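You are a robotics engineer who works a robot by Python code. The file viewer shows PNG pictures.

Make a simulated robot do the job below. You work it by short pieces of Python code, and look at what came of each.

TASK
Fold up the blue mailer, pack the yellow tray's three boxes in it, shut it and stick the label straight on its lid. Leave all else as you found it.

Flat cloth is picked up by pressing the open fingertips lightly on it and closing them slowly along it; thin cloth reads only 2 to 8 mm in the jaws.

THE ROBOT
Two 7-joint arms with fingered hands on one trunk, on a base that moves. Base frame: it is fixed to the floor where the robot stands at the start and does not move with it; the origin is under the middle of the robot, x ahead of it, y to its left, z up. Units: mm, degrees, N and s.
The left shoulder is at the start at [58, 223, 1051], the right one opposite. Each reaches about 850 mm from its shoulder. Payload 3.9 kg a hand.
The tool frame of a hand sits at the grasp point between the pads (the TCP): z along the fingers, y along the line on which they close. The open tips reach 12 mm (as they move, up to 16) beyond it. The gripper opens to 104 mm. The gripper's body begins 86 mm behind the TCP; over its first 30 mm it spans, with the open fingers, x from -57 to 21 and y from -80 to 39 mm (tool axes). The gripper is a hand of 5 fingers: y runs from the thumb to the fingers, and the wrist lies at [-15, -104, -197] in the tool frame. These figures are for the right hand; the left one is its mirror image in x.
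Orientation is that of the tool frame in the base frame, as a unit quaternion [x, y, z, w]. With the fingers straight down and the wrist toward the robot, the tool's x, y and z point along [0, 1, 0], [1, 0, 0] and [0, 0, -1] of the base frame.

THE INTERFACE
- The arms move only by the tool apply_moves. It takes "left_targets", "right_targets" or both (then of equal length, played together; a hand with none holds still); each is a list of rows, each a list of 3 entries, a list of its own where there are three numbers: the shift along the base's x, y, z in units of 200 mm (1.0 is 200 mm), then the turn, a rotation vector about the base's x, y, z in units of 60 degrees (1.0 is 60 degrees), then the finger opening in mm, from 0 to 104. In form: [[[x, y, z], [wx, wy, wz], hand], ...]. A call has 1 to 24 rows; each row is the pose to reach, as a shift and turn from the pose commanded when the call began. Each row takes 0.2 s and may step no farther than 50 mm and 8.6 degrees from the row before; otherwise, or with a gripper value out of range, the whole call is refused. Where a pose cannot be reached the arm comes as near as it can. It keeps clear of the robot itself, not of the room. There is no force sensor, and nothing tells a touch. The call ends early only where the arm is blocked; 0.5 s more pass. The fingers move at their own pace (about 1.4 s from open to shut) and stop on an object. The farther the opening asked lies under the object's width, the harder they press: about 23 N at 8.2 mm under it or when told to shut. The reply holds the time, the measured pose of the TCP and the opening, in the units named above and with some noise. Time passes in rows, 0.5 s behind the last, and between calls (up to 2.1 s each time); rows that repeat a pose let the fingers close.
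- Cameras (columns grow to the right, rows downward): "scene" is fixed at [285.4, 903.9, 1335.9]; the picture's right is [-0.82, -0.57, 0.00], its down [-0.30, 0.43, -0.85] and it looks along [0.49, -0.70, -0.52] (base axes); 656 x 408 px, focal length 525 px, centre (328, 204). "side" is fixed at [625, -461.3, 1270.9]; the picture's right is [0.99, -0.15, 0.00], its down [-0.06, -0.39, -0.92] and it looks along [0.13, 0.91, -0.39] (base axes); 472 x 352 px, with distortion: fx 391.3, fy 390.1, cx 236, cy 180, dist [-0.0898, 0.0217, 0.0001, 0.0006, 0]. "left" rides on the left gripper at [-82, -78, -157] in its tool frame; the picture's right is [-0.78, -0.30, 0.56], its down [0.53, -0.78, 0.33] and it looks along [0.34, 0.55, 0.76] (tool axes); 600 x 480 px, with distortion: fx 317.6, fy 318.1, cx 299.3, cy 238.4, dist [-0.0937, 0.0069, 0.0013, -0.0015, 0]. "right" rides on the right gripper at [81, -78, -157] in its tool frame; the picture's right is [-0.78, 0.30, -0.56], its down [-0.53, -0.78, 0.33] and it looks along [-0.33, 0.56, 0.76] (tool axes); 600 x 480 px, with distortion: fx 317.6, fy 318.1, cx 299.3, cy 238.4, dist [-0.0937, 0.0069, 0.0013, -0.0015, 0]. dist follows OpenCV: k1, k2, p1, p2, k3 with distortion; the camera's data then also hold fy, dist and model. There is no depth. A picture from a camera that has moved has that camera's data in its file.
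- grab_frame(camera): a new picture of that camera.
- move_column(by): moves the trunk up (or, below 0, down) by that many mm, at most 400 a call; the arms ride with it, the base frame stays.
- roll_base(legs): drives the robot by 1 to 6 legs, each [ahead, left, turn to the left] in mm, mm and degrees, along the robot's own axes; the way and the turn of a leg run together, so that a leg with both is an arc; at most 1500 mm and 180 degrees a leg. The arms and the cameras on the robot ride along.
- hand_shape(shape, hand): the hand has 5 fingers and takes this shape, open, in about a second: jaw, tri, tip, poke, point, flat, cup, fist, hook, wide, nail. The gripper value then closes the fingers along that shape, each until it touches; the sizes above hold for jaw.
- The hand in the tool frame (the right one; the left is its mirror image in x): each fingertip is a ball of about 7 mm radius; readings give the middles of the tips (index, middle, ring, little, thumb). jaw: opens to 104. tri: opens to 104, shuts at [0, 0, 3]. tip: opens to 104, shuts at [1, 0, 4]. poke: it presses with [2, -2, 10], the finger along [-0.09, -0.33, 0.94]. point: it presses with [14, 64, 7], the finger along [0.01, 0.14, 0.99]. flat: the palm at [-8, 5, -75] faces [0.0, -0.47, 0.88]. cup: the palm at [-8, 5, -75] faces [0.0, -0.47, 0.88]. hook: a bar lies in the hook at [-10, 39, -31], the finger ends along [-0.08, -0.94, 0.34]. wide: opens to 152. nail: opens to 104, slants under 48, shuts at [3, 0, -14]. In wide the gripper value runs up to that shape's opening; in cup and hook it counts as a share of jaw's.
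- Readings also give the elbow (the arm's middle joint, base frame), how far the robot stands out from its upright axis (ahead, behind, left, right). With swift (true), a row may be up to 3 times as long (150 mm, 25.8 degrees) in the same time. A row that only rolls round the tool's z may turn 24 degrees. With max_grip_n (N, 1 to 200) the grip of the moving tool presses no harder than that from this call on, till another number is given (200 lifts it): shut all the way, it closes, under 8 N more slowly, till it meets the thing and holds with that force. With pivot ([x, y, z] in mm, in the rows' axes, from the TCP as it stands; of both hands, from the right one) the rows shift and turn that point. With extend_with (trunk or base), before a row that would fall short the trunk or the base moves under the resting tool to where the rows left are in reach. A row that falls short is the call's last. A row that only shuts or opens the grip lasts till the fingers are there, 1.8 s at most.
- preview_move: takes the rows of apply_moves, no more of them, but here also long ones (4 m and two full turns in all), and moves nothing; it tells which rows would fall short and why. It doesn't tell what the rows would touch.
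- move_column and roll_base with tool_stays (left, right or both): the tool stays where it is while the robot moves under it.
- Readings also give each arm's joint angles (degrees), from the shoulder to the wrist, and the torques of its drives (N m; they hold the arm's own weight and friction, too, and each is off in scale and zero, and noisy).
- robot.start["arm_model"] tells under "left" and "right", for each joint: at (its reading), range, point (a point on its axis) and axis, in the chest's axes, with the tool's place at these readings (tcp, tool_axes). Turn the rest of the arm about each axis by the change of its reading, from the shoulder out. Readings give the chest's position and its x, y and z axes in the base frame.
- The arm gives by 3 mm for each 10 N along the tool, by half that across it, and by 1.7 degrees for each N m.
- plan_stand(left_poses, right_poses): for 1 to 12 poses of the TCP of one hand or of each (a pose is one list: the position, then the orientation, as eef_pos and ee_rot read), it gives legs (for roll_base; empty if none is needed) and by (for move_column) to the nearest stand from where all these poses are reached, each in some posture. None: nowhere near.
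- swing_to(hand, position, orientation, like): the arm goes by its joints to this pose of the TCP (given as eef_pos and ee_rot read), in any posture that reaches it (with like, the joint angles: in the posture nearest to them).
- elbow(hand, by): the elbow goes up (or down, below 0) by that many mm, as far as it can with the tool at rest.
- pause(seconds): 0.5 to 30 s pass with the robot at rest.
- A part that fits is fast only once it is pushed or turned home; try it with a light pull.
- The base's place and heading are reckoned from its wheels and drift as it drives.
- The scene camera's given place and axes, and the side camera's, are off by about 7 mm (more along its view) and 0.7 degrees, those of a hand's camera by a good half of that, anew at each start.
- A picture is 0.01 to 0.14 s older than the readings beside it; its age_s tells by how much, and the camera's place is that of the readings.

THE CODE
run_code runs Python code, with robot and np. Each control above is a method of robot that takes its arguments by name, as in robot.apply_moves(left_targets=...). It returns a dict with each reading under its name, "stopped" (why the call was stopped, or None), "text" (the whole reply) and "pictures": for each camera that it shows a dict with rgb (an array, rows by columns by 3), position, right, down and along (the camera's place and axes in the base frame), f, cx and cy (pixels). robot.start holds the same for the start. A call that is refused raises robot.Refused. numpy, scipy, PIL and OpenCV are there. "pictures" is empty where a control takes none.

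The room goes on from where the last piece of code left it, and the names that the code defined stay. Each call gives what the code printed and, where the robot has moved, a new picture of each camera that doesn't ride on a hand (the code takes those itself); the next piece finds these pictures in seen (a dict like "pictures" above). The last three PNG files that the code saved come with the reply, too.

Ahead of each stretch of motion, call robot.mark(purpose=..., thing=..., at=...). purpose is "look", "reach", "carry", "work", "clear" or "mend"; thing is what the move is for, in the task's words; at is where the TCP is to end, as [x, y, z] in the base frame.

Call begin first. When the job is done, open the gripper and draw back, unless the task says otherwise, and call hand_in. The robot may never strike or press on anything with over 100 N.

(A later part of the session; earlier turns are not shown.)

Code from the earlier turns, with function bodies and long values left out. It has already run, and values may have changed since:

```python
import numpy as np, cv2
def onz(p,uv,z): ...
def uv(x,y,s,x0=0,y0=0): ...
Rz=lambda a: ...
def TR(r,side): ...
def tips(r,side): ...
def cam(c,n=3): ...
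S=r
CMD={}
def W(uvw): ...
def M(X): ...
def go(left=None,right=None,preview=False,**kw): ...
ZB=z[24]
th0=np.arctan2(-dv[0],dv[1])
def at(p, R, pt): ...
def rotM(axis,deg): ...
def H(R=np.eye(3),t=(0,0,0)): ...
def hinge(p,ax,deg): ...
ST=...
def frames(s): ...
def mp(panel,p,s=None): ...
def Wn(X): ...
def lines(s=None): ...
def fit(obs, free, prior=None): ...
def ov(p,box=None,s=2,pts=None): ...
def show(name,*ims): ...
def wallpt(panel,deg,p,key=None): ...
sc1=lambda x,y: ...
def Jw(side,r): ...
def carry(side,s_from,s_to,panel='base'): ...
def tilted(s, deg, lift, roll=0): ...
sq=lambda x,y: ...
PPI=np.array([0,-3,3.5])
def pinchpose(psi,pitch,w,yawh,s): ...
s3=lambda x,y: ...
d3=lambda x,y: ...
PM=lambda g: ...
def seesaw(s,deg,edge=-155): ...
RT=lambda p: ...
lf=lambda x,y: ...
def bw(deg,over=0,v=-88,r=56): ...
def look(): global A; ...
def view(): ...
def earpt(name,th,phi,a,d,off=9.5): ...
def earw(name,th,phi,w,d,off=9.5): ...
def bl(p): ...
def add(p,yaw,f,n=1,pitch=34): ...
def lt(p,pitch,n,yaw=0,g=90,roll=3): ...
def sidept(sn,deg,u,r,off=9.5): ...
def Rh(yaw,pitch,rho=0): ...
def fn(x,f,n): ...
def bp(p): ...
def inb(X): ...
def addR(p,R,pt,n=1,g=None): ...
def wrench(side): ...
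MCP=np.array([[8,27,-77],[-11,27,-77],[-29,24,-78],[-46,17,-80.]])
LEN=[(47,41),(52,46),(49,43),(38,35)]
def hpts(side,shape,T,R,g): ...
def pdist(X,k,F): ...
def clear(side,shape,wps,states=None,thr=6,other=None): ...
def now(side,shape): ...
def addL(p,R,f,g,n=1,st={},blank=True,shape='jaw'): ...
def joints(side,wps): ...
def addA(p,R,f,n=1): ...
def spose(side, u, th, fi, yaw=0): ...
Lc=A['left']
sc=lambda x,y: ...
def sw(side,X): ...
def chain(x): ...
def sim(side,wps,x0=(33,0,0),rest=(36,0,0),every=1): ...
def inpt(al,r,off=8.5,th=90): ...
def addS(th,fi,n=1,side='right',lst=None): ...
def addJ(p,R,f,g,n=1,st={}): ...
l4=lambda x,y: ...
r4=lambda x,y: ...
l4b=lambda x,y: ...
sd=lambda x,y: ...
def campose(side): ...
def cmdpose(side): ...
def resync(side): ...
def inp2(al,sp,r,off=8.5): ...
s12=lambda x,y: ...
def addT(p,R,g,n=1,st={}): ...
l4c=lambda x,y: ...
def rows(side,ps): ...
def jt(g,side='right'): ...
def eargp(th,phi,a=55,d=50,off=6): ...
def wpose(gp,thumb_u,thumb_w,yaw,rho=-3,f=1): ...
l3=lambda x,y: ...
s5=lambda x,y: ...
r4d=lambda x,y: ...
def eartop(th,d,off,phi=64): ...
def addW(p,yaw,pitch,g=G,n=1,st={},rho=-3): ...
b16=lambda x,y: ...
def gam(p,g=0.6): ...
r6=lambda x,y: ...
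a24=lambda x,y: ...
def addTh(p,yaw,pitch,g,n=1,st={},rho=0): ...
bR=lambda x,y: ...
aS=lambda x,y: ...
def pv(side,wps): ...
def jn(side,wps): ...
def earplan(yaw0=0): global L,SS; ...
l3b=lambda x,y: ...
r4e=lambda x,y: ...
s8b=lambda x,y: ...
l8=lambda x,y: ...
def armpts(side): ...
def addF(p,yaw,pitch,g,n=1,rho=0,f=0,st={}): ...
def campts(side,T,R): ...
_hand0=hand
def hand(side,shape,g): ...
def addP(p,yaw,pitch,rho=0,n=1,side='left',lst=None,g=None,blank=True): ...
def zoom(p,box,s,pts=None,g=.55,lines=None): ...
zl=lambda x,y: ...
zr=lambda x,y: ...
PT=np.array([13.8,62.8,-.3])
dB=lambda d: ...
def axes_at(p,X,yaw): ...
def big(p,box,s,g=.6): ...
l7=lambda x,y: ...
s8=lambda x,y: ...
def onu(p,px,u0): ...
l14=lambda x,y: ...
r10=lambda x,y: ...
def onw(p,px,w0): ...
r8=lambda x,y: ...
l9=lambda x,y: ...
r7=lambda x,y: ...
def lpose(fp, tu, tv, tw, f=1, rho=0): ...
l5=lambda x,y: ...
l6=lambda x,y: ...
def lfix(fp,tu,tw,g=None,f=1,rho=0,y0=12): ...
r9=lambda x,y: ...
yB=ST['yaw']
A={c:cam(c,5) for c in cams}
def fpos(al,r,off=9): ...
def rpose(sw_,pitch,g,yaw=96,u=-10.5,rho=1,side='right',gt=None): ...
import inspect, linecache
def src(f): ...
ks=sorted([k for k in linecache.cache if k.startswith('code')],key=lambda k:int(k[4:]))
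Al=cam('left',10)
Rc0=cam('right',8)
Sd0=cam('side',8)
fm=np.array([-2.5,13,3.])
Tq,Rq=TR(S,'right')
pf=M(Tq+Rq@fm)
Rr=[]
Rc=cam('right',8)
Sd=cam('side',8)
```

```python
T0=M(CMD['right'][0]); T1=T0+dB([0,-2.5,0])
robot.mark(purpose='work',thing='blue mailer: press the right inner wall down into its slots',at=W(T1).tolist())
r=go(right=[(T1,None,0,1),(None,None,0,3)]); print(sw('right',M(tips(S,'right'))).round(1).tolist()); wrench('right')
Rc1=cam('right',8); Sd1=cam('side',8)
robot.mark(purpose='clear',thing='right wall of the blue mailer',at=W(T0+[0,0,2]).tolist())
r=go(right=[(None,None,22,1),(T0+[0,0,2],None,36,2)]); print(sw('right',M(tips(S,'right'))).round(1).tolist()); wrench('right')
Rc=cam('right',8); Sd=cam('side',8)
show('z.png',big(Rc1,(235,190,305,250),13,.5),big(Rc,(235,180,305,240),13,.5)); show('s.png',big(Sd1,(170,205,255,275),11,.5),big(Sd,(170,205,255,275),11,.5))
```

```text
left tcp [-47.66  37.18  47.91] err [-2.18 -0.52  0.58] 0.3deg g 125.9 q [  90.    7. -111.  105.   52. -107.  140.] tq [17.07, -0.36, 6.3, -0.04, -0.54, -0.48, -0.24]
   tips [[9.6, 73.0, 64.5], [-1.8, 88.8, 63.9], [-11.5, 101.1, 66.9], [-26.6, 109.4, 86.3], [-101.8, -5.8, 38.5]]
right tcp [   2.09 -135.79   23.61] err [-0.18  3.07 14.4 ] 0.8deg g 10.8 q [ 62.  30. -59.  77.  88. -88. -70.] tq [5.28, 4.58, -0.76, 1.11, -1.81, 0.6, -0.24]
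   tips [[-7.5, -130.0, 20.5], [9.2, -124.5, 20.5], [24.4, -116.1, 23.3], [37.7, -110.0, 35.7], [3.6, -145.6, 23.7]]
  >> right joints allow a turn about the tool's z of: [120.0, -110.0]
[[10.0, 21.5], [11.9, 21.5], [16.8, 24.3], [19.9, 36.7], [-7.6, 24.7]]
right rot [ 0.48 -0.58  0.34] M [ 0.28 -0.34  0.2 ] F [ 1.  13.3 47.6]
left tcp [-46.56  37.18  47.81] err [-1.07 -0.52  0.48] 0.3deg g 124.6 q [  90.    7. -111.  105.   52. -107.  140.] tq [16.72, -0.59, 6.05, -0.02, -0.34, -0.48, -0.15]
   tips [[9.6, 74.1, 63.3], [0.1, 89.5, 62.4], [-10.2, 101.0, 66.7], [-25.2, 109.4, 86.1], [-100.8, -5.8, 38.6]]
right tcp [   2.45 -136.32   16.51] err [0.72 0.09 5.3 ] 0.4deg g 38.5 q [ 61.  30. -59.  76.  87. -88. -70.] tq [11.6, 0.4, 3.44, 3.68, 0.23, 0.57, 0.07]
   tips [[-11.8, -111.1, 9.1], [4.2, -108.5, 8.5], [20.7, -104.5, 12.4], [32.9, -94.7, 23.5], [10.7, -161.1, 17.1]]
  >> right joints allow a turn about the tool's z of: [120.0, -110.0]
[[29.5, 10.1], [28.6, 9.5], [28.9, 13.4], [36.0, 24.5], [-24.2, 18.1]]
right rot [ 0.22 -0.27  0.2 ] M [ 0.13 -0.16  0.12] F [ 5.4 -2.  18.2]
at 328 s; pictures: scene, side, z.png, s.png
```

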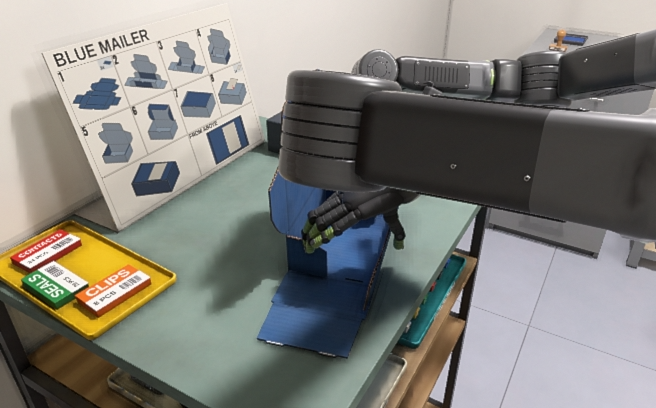

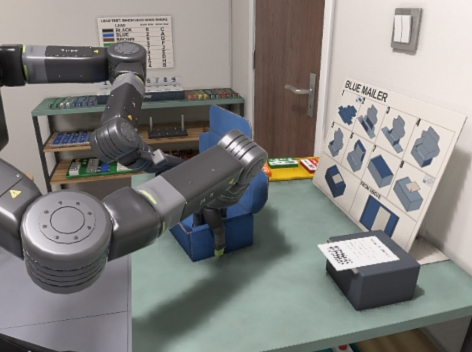

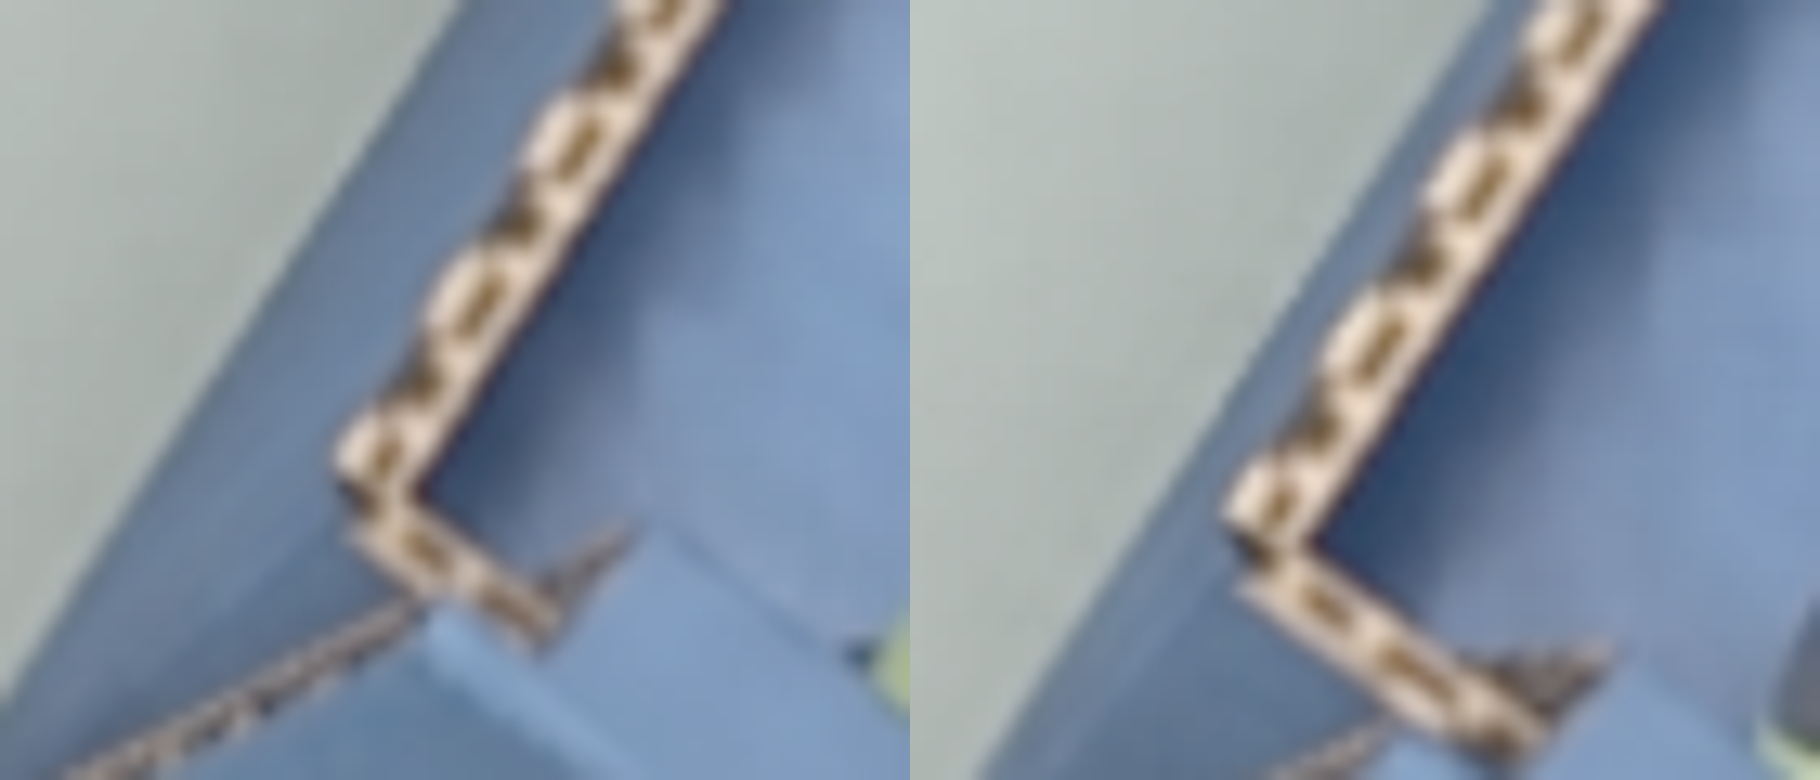

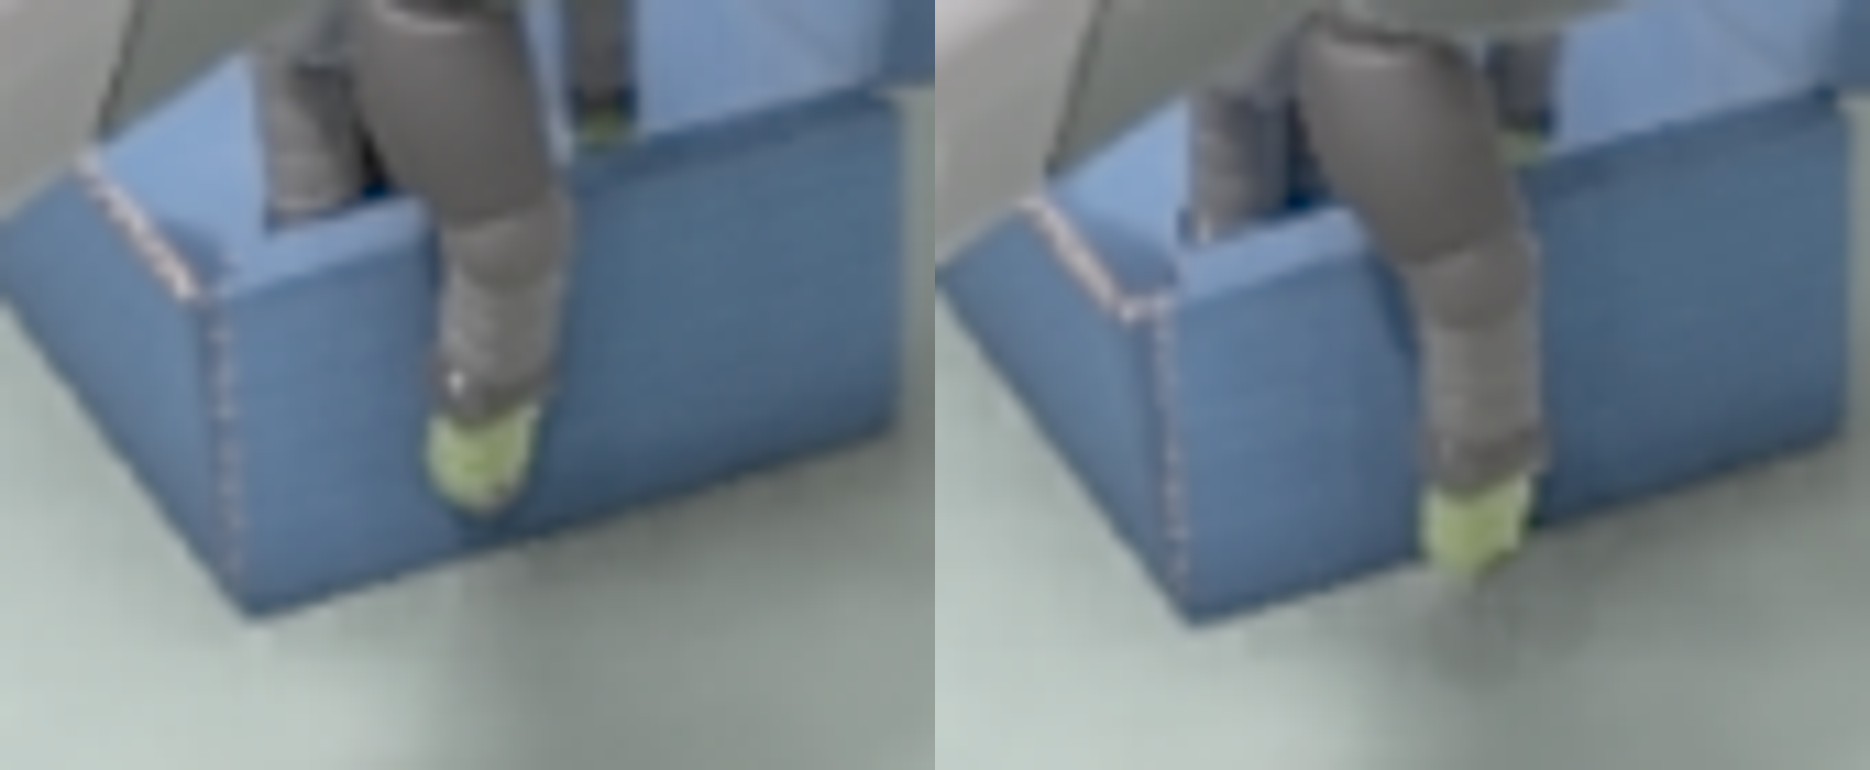

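```python
show('c.png',*[gam(globals()[k],.55) for k in ['Lc','P40','A2']])
show('d.png',*[gam(globals()[k],.55) for k in ['R40','Rb','Rn']])
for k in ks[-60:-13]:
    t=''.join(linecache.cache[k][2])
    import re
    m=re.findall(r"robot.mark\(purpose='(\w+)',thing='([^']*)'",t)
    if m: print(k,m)
```

```text
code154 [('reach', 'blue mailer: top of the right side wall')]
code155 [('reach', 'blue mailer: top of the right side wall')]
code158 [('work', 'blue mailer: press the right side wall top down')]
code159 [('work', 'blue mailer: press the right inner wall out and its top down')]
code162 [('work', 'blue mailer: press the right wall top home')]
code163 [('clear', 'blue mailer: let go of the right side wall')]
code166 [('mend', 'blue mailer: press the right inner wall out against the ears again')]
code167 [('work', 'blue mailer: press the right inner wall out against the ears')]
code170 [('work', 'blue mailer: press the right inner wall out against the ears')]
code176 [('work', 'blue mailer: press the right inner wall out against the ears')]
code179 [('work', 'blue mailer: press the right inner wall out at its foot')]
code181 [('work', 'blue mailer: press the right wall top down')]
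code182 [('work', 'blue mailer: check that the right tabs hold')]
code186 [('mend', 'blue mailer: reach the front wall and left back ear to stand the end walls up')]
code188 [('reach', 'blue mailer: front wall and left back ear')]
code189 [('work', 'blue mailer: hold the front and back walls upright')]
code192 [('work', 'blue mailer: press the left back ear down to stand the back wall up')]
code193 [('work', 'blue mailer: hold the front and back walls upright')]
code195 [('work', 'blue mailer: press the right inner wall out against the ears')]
at 328 s; pictures: c.png, d.png
```

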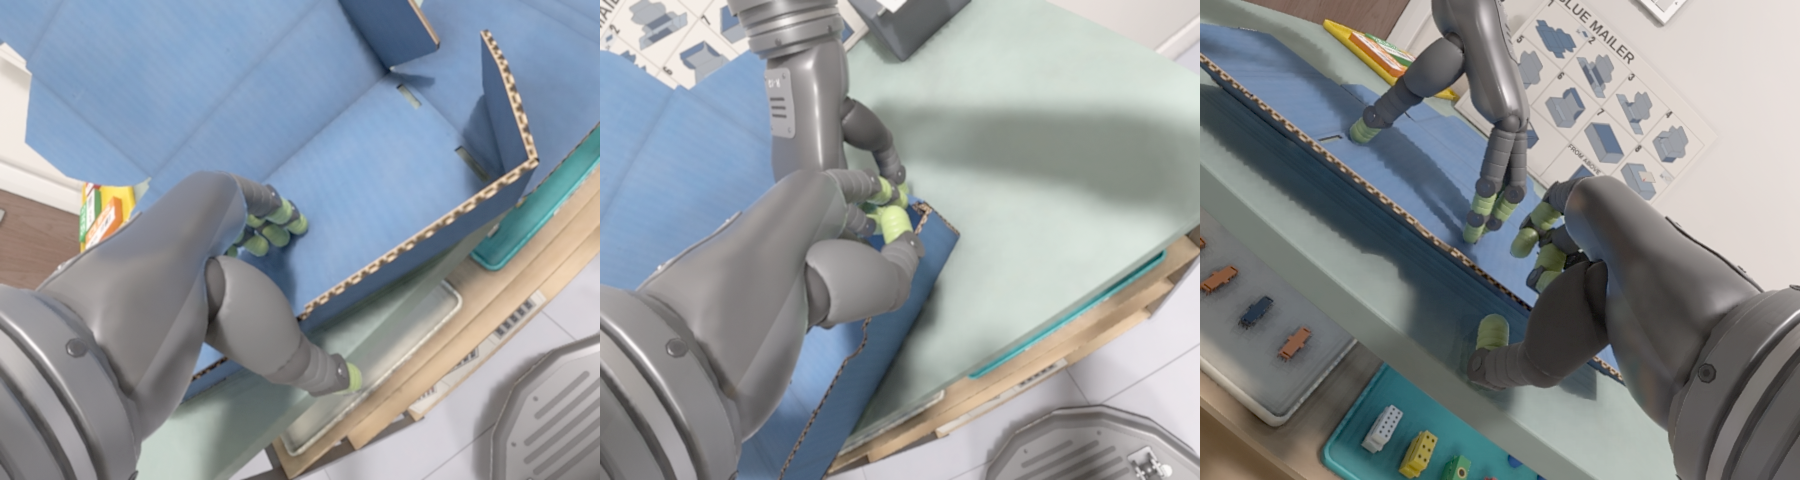

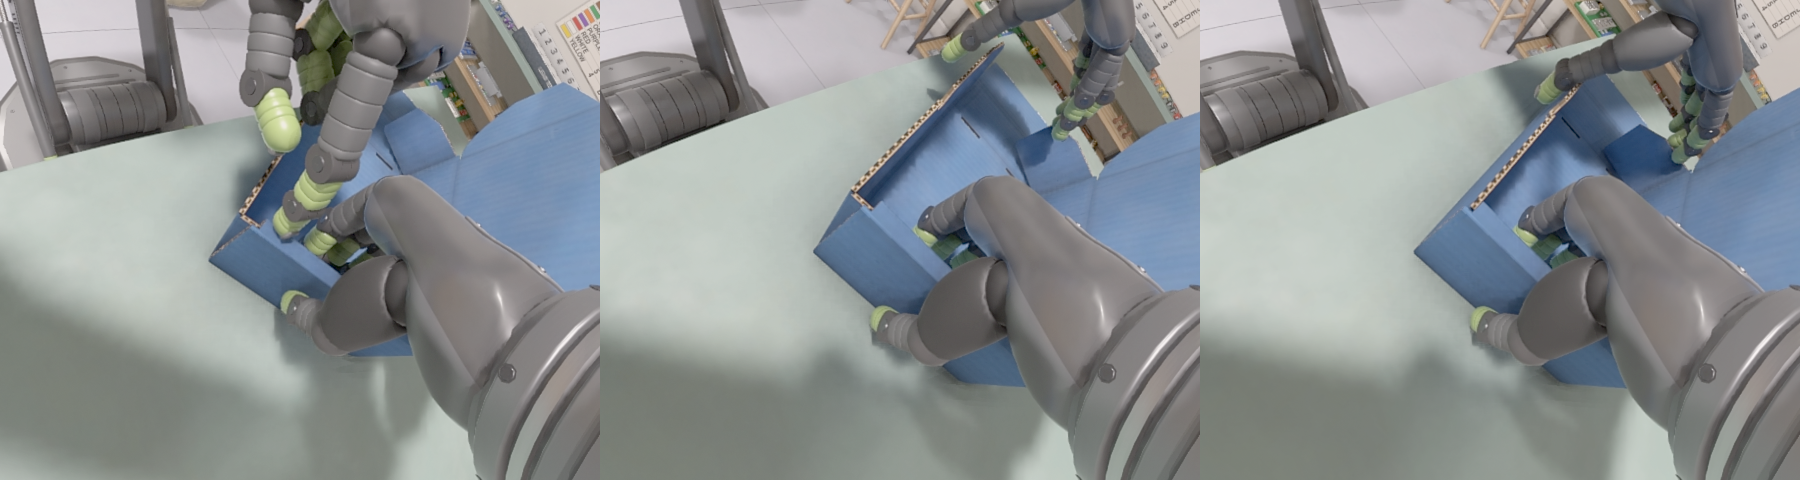

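```python
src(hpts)
for n_ in ['JS','JO','WO']: print(n_,globals()[n_].tolist())
show('c.png',big(Lc,(360,40,520,200),6,.5),big(Rc0,(250,150,410,330),5,.5))
print(inb(M(Rc0['position'])))
```

```text
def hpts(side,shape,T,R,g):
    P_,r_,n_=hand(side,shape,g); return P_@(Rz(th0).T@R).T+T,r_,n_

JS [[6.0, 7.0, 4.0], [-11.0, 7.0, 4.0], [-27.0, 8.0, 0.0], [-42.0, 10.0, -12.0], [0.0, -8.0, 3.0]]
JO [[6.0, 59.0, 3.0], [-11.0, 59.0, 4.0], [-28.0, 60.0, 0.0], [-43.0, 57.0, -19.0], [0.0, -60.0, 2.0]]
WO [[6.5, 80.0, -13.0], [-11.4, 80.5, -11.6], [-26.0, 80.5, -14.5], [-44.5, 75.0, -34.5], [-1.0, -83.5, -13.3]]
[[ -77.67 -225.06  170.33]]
at 328 s; pictures: c.png
```

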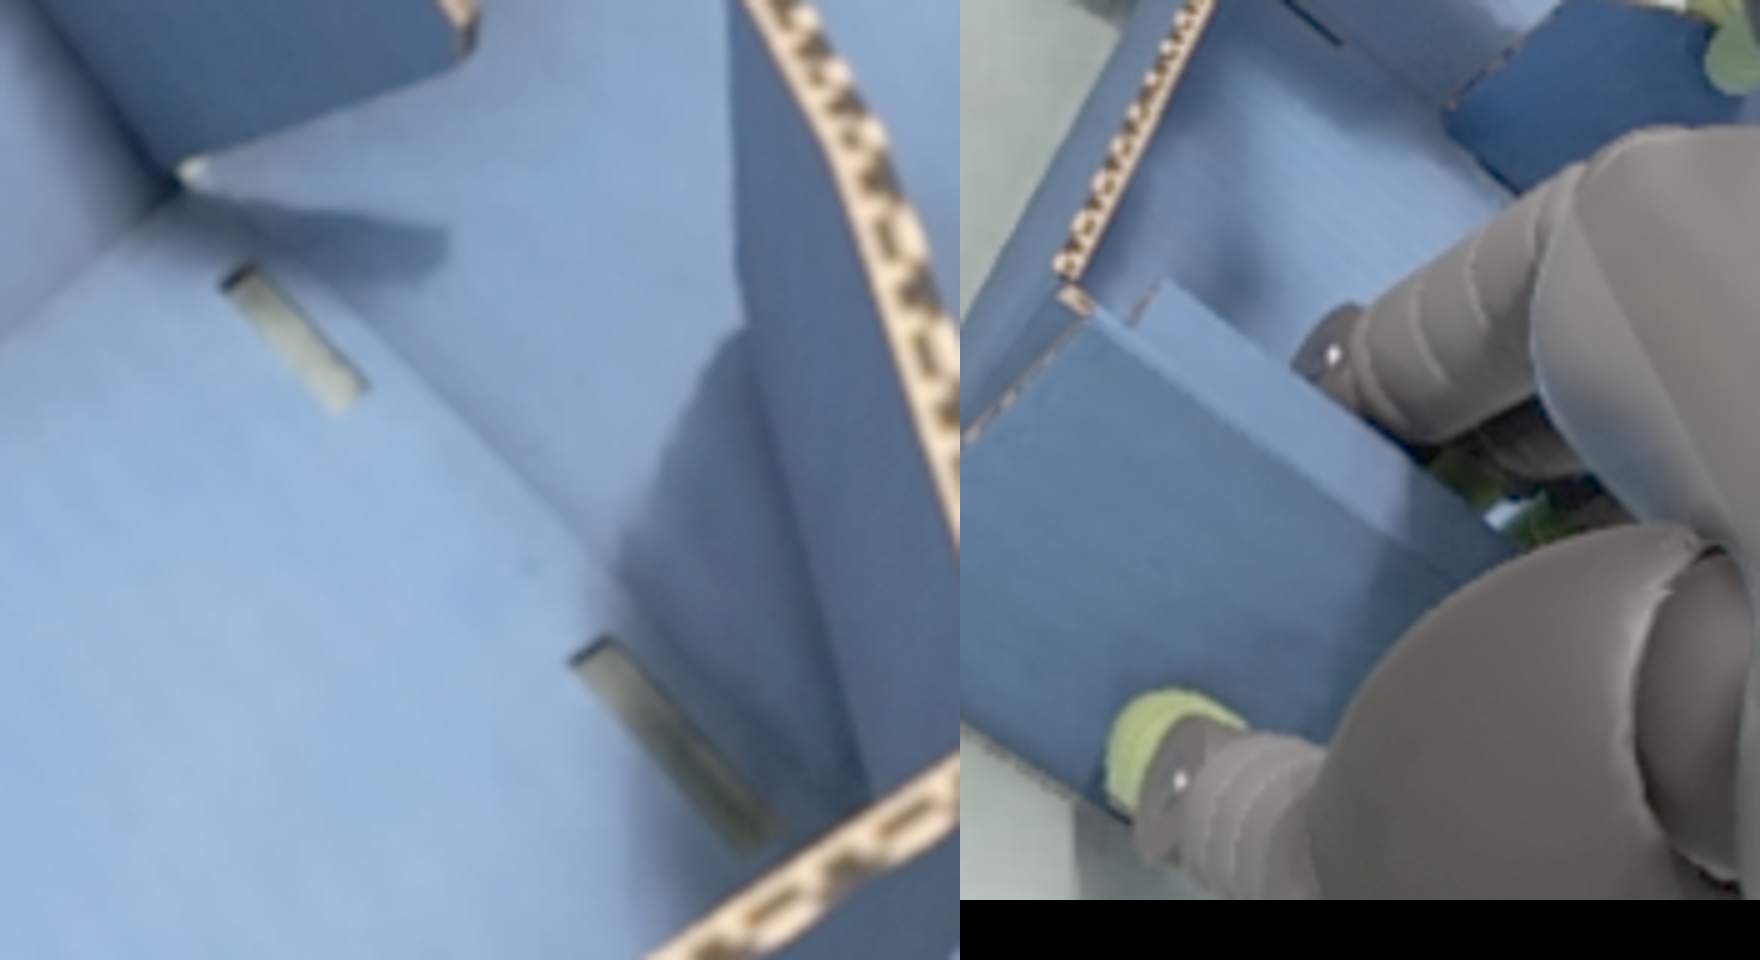

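```python
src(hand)
f=lambda x,y:M(onz(Lc,uv(x,y,6,360,40),W([0,0,0])[2]))[:2]
cr=np.array([f(*p) for p in [(300,272),(400,372),(520,500),(615,595),(700,680)]])
c0=cr.mean(0); d=np.linalg.svd(cr-c0)[2][0]; n=np.array([-d[1],d[0]])
print(((cr-c0)@n).round(1), np.degrees(np.arctan2(d[1],d[0])))
for p in [(220,288),(250,262),(370,385),(338,415),(568,662),(608,635),(785,825),(750,860),(178,182),(228,298)]:
    q=f(*p)-c0; print(p,round(q@d,1),round(q@n,1))
show('c.png',zoom(Lc,(385,70,435,120),18,g=.8),zoom(Lc,(445,135,495,185),18,g=.6))
```

```text
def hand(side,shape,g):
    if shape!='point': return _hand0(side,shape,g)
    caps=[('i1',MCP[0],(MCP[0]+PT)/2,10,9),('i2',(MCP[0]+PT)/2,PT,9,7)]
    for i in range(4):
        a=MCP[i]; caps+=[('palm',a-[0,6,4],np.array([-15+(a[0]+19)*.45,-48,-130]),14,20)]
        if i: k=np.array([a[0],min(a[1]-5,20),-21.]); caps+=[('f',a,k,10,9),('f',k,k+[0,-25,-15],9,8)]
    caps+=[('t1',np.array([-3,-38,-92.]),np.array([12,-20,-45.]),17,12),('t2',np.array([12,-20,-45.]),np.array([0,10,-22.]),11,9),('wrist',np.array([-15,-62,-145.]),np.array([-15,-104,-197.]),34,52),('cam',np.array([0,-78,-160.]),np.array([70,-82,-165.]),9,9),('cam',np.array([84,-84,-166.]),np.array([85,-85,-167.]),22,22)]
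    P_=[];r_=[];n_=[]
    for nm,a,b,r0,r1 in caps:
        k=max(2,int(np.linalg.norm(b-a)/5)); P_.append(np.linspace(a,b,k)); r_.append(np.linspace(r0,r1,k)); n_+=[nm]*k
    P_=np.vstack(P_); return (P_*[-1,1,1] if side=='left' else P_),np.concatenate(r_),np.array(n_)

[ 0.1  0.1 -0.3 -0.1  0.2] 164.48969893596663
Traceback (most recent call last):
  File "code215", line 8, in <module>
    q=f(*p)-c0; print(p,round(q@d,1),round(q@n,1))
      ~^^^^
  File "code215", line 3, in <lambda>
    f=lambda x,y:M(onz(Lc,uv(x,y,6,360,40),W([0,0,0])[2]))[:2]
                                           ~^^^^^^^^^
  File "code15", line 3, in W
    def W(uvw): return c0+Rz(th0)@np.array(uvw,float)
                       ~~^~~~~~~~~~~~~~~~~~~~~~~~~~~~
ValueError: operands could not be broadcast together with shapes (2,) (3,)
at 328 s; pictures: none, as the robot has not moved
```

```python
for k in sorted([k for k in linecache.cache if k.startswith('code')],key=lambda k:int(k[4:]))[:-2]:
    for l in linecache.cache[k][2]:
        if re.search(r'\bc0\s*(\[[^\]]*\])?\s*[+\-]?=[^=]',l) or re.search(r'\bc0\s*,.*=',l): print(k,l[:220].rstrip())
Tq,_=TR(S,'right'); print(Tq-Rz(th0)@np.array([2.45,-136.32,16.51]))
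Tq,_=TR(S,'left'); print(Tq-Rz(th0)@np.array([-46.56,37.18,47.81]))
import types
used=set()
def names(co):
    s=set(co.co_names)
    for c in co.co_consts:
        if isinstance(c,types.CodeType): s|=names(c)
    return s
for k_,v_ in list(globals().items()):
    if isinstance(v_,types.FunctionType) and v_.__code__.co_filename.startswith('code'): used|=names(v_.__code__)
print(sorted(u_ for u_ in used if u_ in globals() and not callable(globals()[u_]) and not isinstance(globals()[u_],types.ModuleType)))
```

```text
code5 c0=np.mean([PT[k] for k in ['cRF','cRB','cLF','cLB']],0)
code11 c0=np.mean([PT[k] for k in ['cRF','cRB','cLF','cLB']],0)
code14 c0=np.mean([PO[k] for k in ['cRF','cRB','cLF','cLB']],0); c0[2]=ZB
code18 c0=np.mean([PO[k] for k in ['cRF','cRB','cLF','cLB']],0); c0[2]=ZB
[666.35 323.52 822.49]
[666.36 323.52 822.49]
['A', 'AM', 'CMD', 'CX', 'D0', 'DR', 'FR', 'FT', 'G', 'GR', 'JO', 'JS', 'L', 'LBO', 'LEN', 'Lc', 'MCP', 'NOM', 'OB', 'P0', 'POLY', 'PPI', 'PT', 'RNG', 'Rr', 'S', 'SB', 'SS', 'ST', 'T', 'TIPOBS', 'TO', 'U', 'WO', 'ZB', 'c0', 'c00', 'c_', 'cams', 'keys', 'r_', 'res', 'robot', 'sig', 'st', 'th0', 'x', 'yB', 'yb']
at 328 s; pictures: none, as the robot has not moved
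```

```python
c0=np.array([666.355,323.52,822.49]); C0_SAFE=c0.copy(); TH0_SAFE=th0; print(th0,ZB)
def slotmeas():
    f=lambda x,y:M(onz(Lc,uv(x,y,6,360,40),c0[2]))[:2]
    cr=np.array([f(*p) for p in [(300,272),(400,372),(520,500),(615,595),(700,680)]])
    m=cr.mean(0); d=np.linalg.svd(cr-m)[2][0]; n=np.array([-d[1],d[0]])
    for p in [(220,288),(250,262),(370,385),(338,415),(568,662),(608,635),(785,825),(750,860),(178,182),(228,298)]:
        q=f(*p)-m; print(p,round(q@d,1),round(q@n,1))
slotmeas(); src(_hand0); print(MCP,PPI)
show('c.png',zoom(Lc,(385,70,435,120),18,g=.8),zoom(Lc,(445,135,495,185),18,g=.6))
```

```text
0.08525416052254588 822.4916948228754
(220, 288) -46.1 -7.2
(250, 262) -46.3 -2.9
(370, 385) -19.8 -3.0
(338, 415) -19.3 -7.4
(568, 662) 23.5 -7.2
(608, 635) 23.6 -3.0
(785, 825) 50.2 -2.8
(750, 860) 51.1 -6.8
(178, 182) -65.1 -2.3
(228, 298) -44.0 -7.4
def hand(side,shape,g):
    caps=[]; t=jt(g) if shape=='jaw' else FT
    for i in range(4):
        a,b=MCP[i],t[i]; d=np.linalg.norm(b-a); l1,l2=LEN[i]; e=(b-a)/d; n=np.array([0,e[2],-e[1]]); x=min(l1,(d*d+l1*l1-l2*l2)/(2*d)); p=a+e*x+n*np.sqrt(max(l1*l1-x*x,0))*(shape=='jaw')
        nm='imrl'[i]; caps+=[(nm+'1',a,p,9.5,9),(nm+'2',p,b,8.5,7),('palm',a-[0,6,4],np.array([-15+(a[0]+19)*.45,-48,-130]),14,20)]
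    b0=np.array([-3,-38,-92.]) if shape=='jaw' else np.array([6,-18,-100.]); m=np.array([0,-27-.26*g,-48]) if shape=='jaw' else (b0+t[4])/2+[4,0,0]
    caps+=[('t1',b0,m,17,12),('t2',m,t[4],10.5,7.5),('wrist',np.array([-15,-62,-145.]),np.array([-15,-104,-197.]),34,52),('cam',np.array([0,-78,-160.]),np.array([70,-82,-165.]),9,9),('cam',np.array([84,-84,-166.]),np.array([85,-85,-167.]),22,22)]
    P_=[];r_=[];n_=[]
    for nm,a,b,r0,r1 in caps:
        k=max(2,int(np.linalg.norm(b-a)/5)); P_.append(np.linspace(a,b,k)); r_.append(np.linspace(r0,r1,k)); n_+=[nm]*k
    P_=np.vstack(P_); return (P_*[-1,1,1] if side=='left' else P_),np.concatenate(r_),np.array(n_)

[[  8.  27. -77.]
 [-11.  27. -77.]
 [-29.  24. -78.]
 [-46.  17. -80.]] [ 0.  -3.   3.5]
at 328 s; pictures: c.png
```

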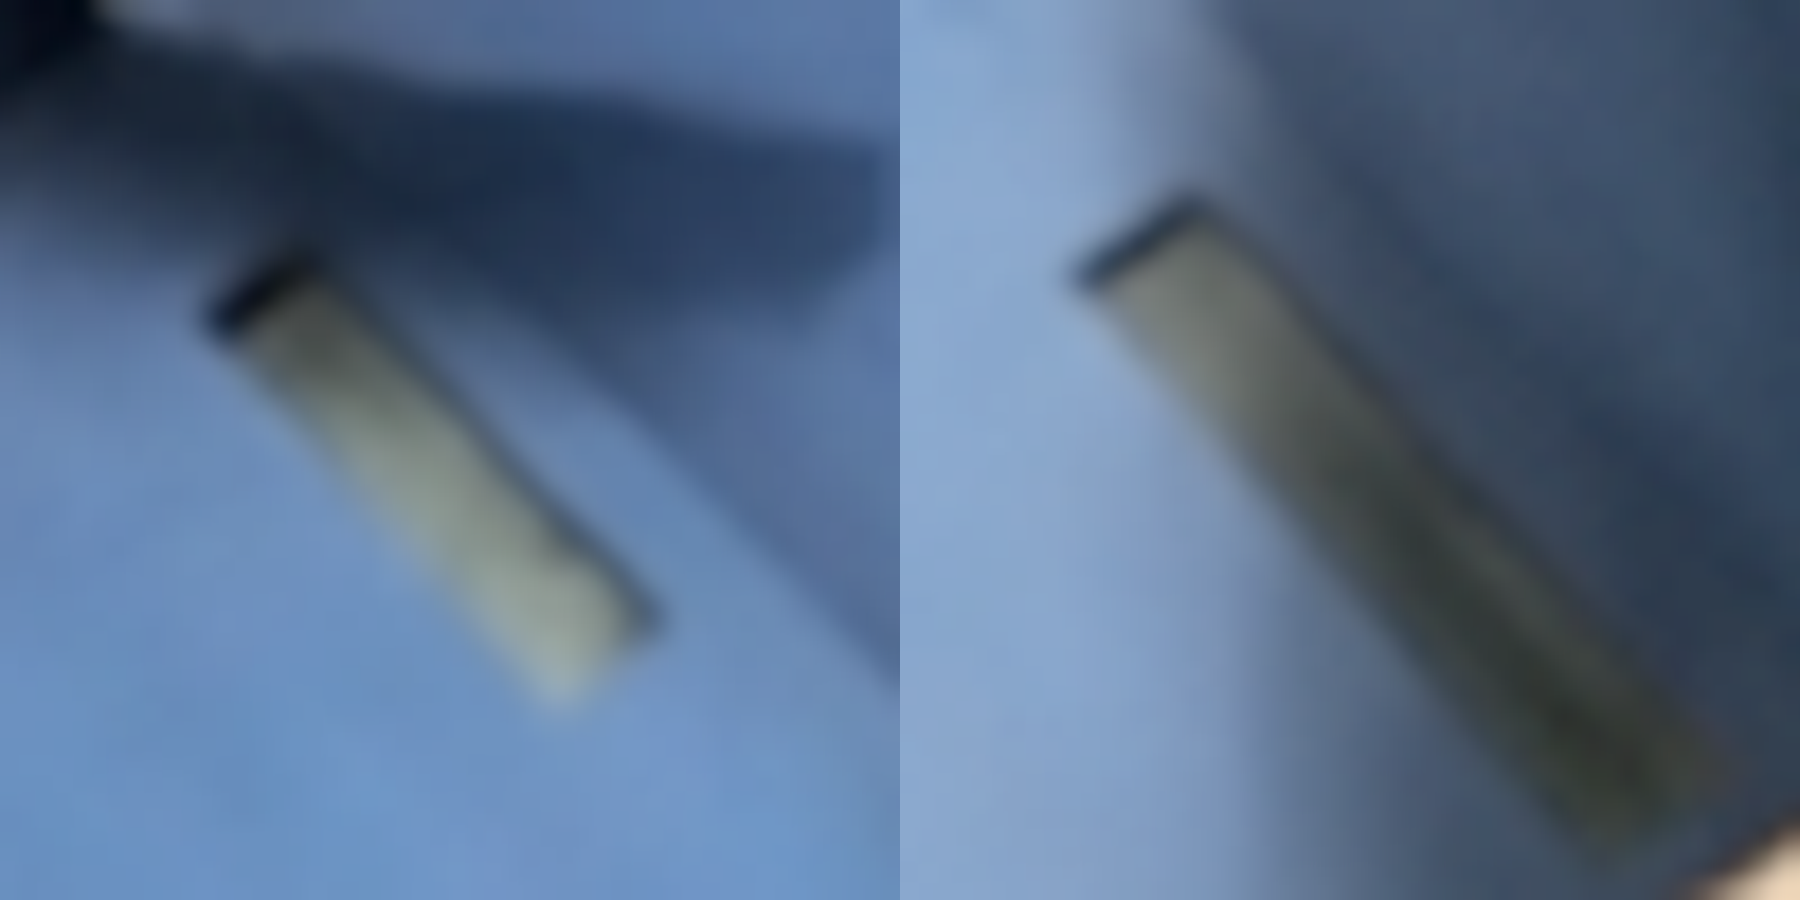

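```python
look(); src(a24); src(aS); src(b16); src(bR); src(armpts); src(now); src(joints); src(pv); print(LEN,PT)
```

```text
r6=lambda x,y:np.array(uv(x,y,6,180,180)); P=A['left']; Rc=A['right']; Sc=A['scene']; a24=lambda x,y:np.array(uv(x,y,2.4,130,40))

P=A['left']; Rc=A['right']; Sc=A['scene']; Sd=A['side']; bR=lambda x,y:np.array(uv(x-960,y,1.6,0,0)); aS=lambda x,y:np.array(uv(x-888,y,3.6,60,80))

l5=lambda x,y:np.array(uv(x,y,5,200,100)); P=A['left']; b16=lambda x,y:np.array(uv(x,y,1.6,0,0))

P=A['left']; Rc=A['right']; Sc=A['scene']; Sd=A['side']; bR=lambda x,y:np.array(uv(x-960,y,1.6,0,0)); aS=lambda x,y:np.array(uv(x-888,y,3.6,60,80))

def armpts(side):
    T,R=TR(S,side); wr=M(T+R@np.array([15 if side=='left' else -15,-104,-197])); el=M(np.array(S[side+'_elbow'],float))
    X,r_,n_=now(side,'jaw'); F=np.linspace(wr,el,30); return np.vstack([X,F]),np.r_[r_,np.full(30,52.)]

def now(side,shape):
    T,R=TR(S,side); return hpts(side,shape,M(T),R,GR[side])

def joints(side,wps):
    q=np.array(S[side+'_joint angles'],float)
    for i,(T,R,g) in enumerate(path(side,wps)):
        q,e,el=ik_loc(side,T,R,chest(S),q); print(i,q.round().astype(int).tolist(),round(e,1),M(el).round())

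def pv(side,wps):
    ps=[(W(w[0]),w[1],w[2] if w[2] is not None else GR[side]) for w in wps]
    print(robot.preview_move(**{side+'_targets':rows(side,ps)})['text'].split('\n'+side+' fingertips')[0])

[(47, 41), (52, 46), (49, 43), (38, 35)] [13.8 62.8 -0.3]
at 328 s; pictures: a.png, b.png
```

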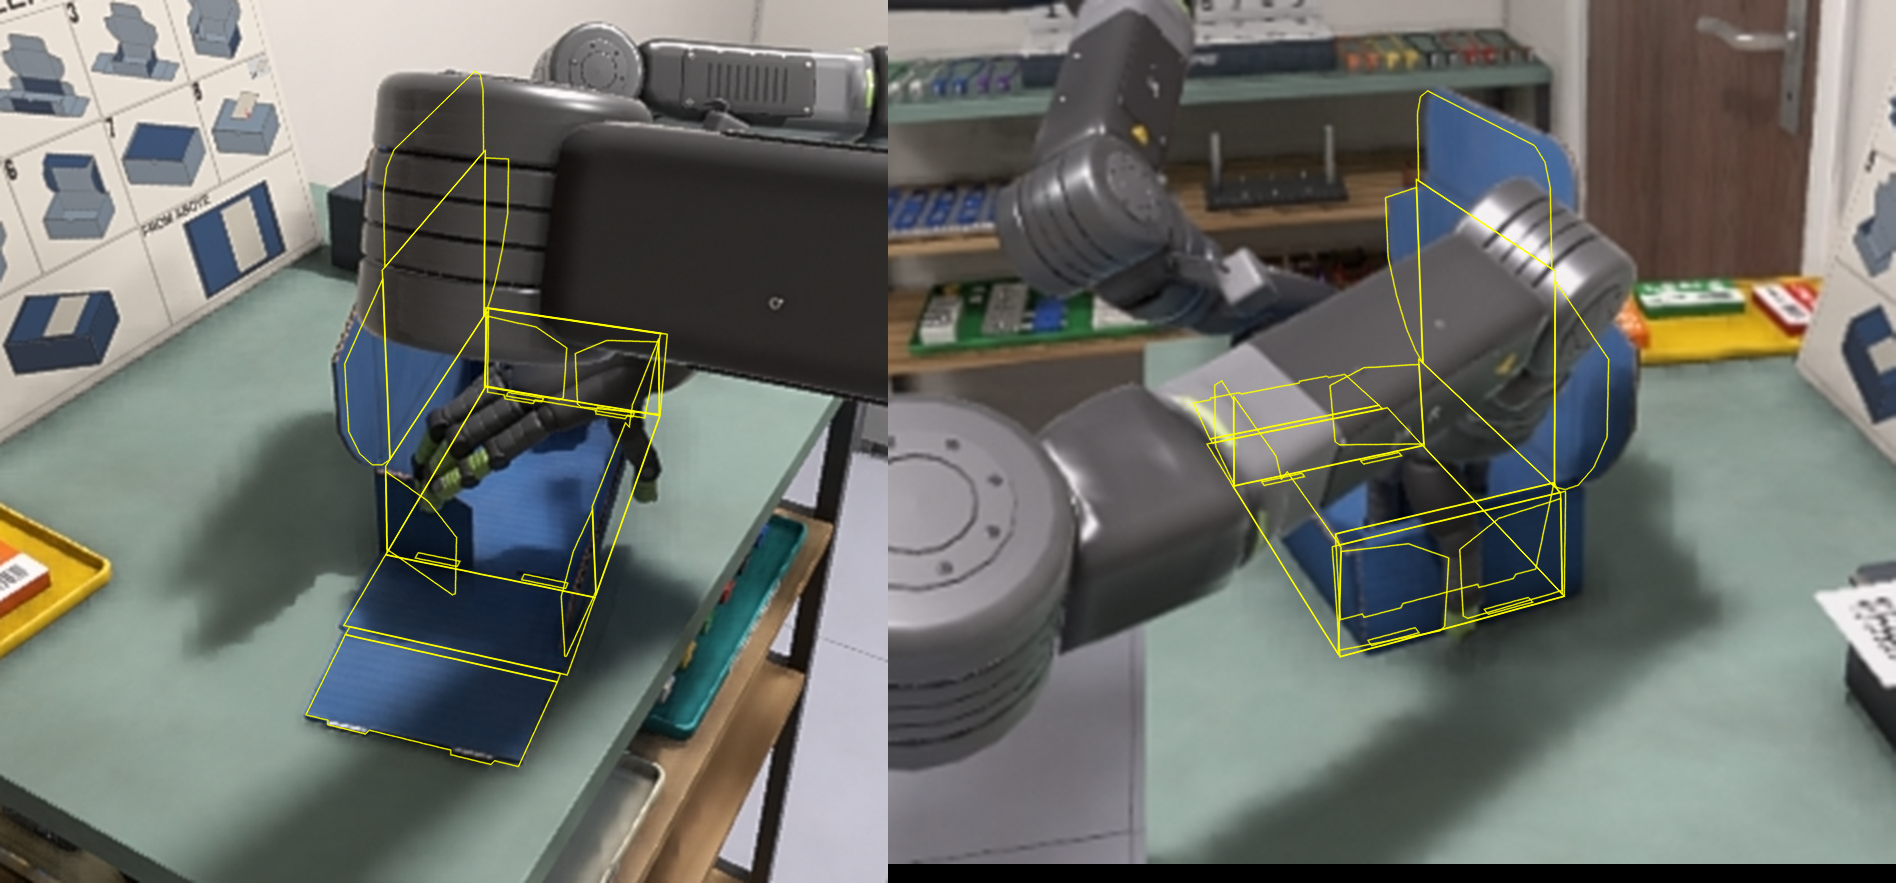

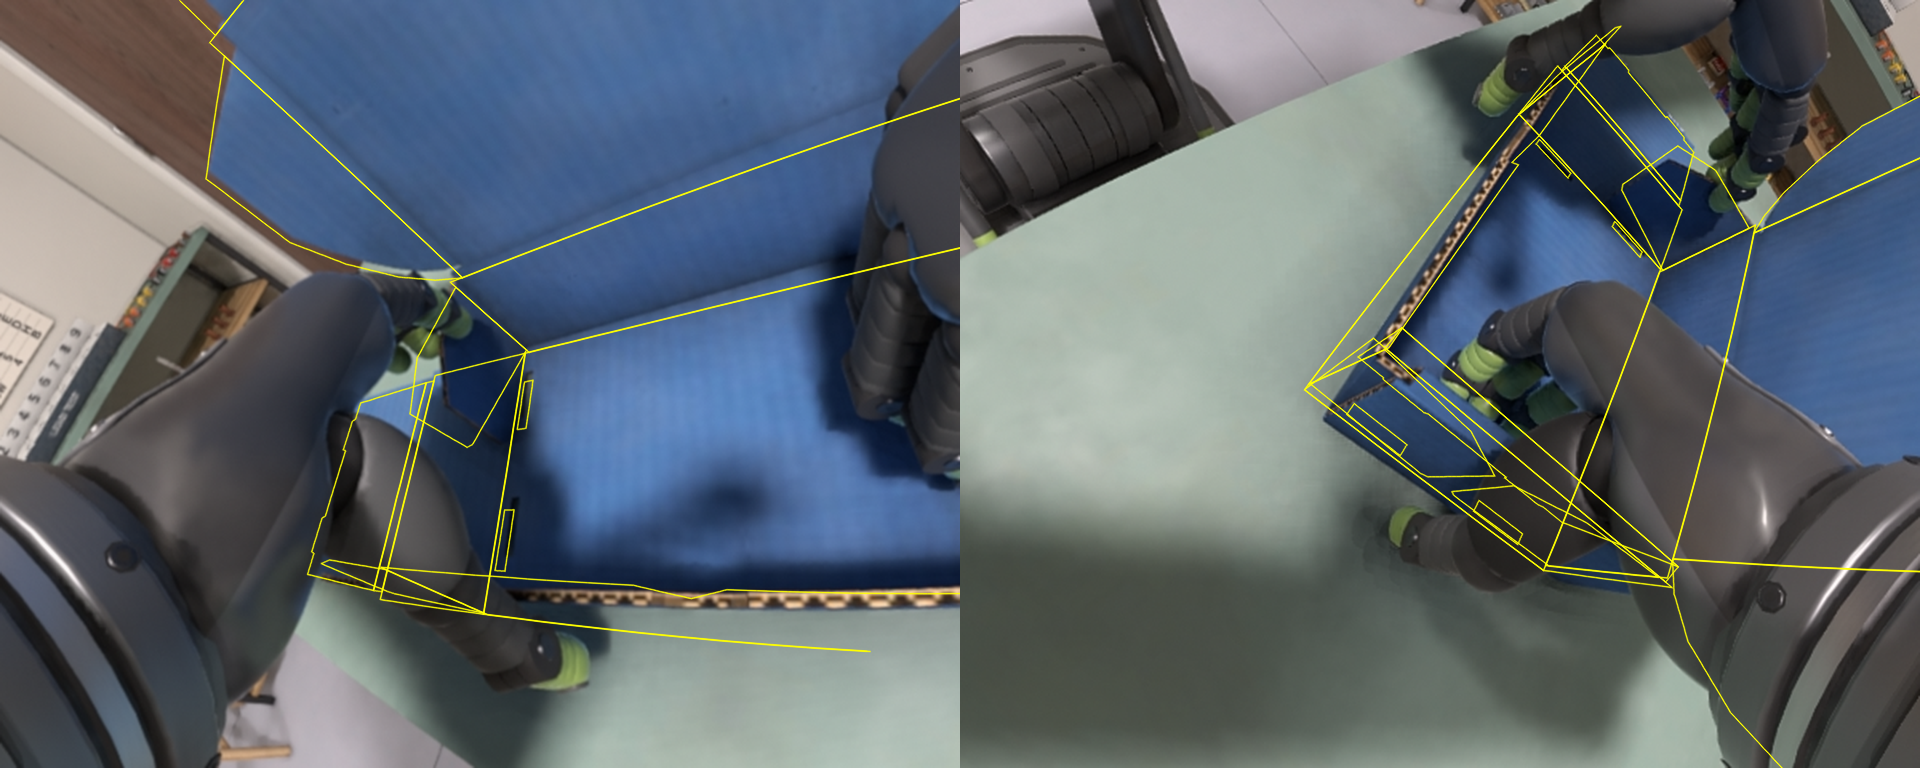

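```python
P=A['left']; Rc=A['right']; Sc=A['scene']; Sd=A['side']
obs=[(P,b16(535,343),'base',(67,106)),(P,b16(516,499),'base',(-21,102)),(P,b16(459,268),'back',(135.5,104.5)),(P,b16(220,172),'dustL',(236,155.3)),
(Rc,bR(1324,419),'outR',(-68,-107,-2)),(Rc,bR(1383,350),'front',(-134,-104.5,-1)),(P,b16(705,600),'front',(-124,0,-1)),
(Sc,a24(303,715),'inL',(60,248)),(Sc,a24(516,762),'inL',(-60,248)),(Sd,aS(1368,656),'outR',(-68,-107,-2)),(Sd,aS(1583,592),'outR',(68,-107,-2)),(P,b16(446,405),'earLB',(116.5,166.7,-1))]
fit(obs,['u','v','yaw','front','back','earLB']); yB=ST['yaw']; view()
print(inb(M(tips(S,'left'))).round(1).tolist(),inb(M(tips(S,'right'))).round(1).tolist())
```

```text
{'u': -0.0, 'v': -30.8, 'yaw': 13.7, 'front': 85.4, 'back': 91.0, 'earLB': 84.9} res [[-4.6, 0.3], [-1.0, -2.5], [-3.6, 1.0], [-4.1, -3.3], [-1.8, -0.1], [-0.2, 4.3], [-0.0, 1.0], [-1.4, -1.0], [-1.2, -0.9], [-1.1, -0.1], [0.2, 0.1], [-0.0, -0.0]]
[[34.3, 99.7, 63.3], [28.7, 116.9, 62.4], [21.4, 130.5, 66.7], [8.8, 142.2, 86.1], [-92.0, 48.3, 38.6]] [[-30.5, -75.1, 9.1], [-14.4, -76.5, 8.5], [2.7, -76.5, 12.4], [16.8, -69.8, 23.5], [-20.5, -129.1, 17.2]]
at 328 s; pictures: a.png, b.png
```

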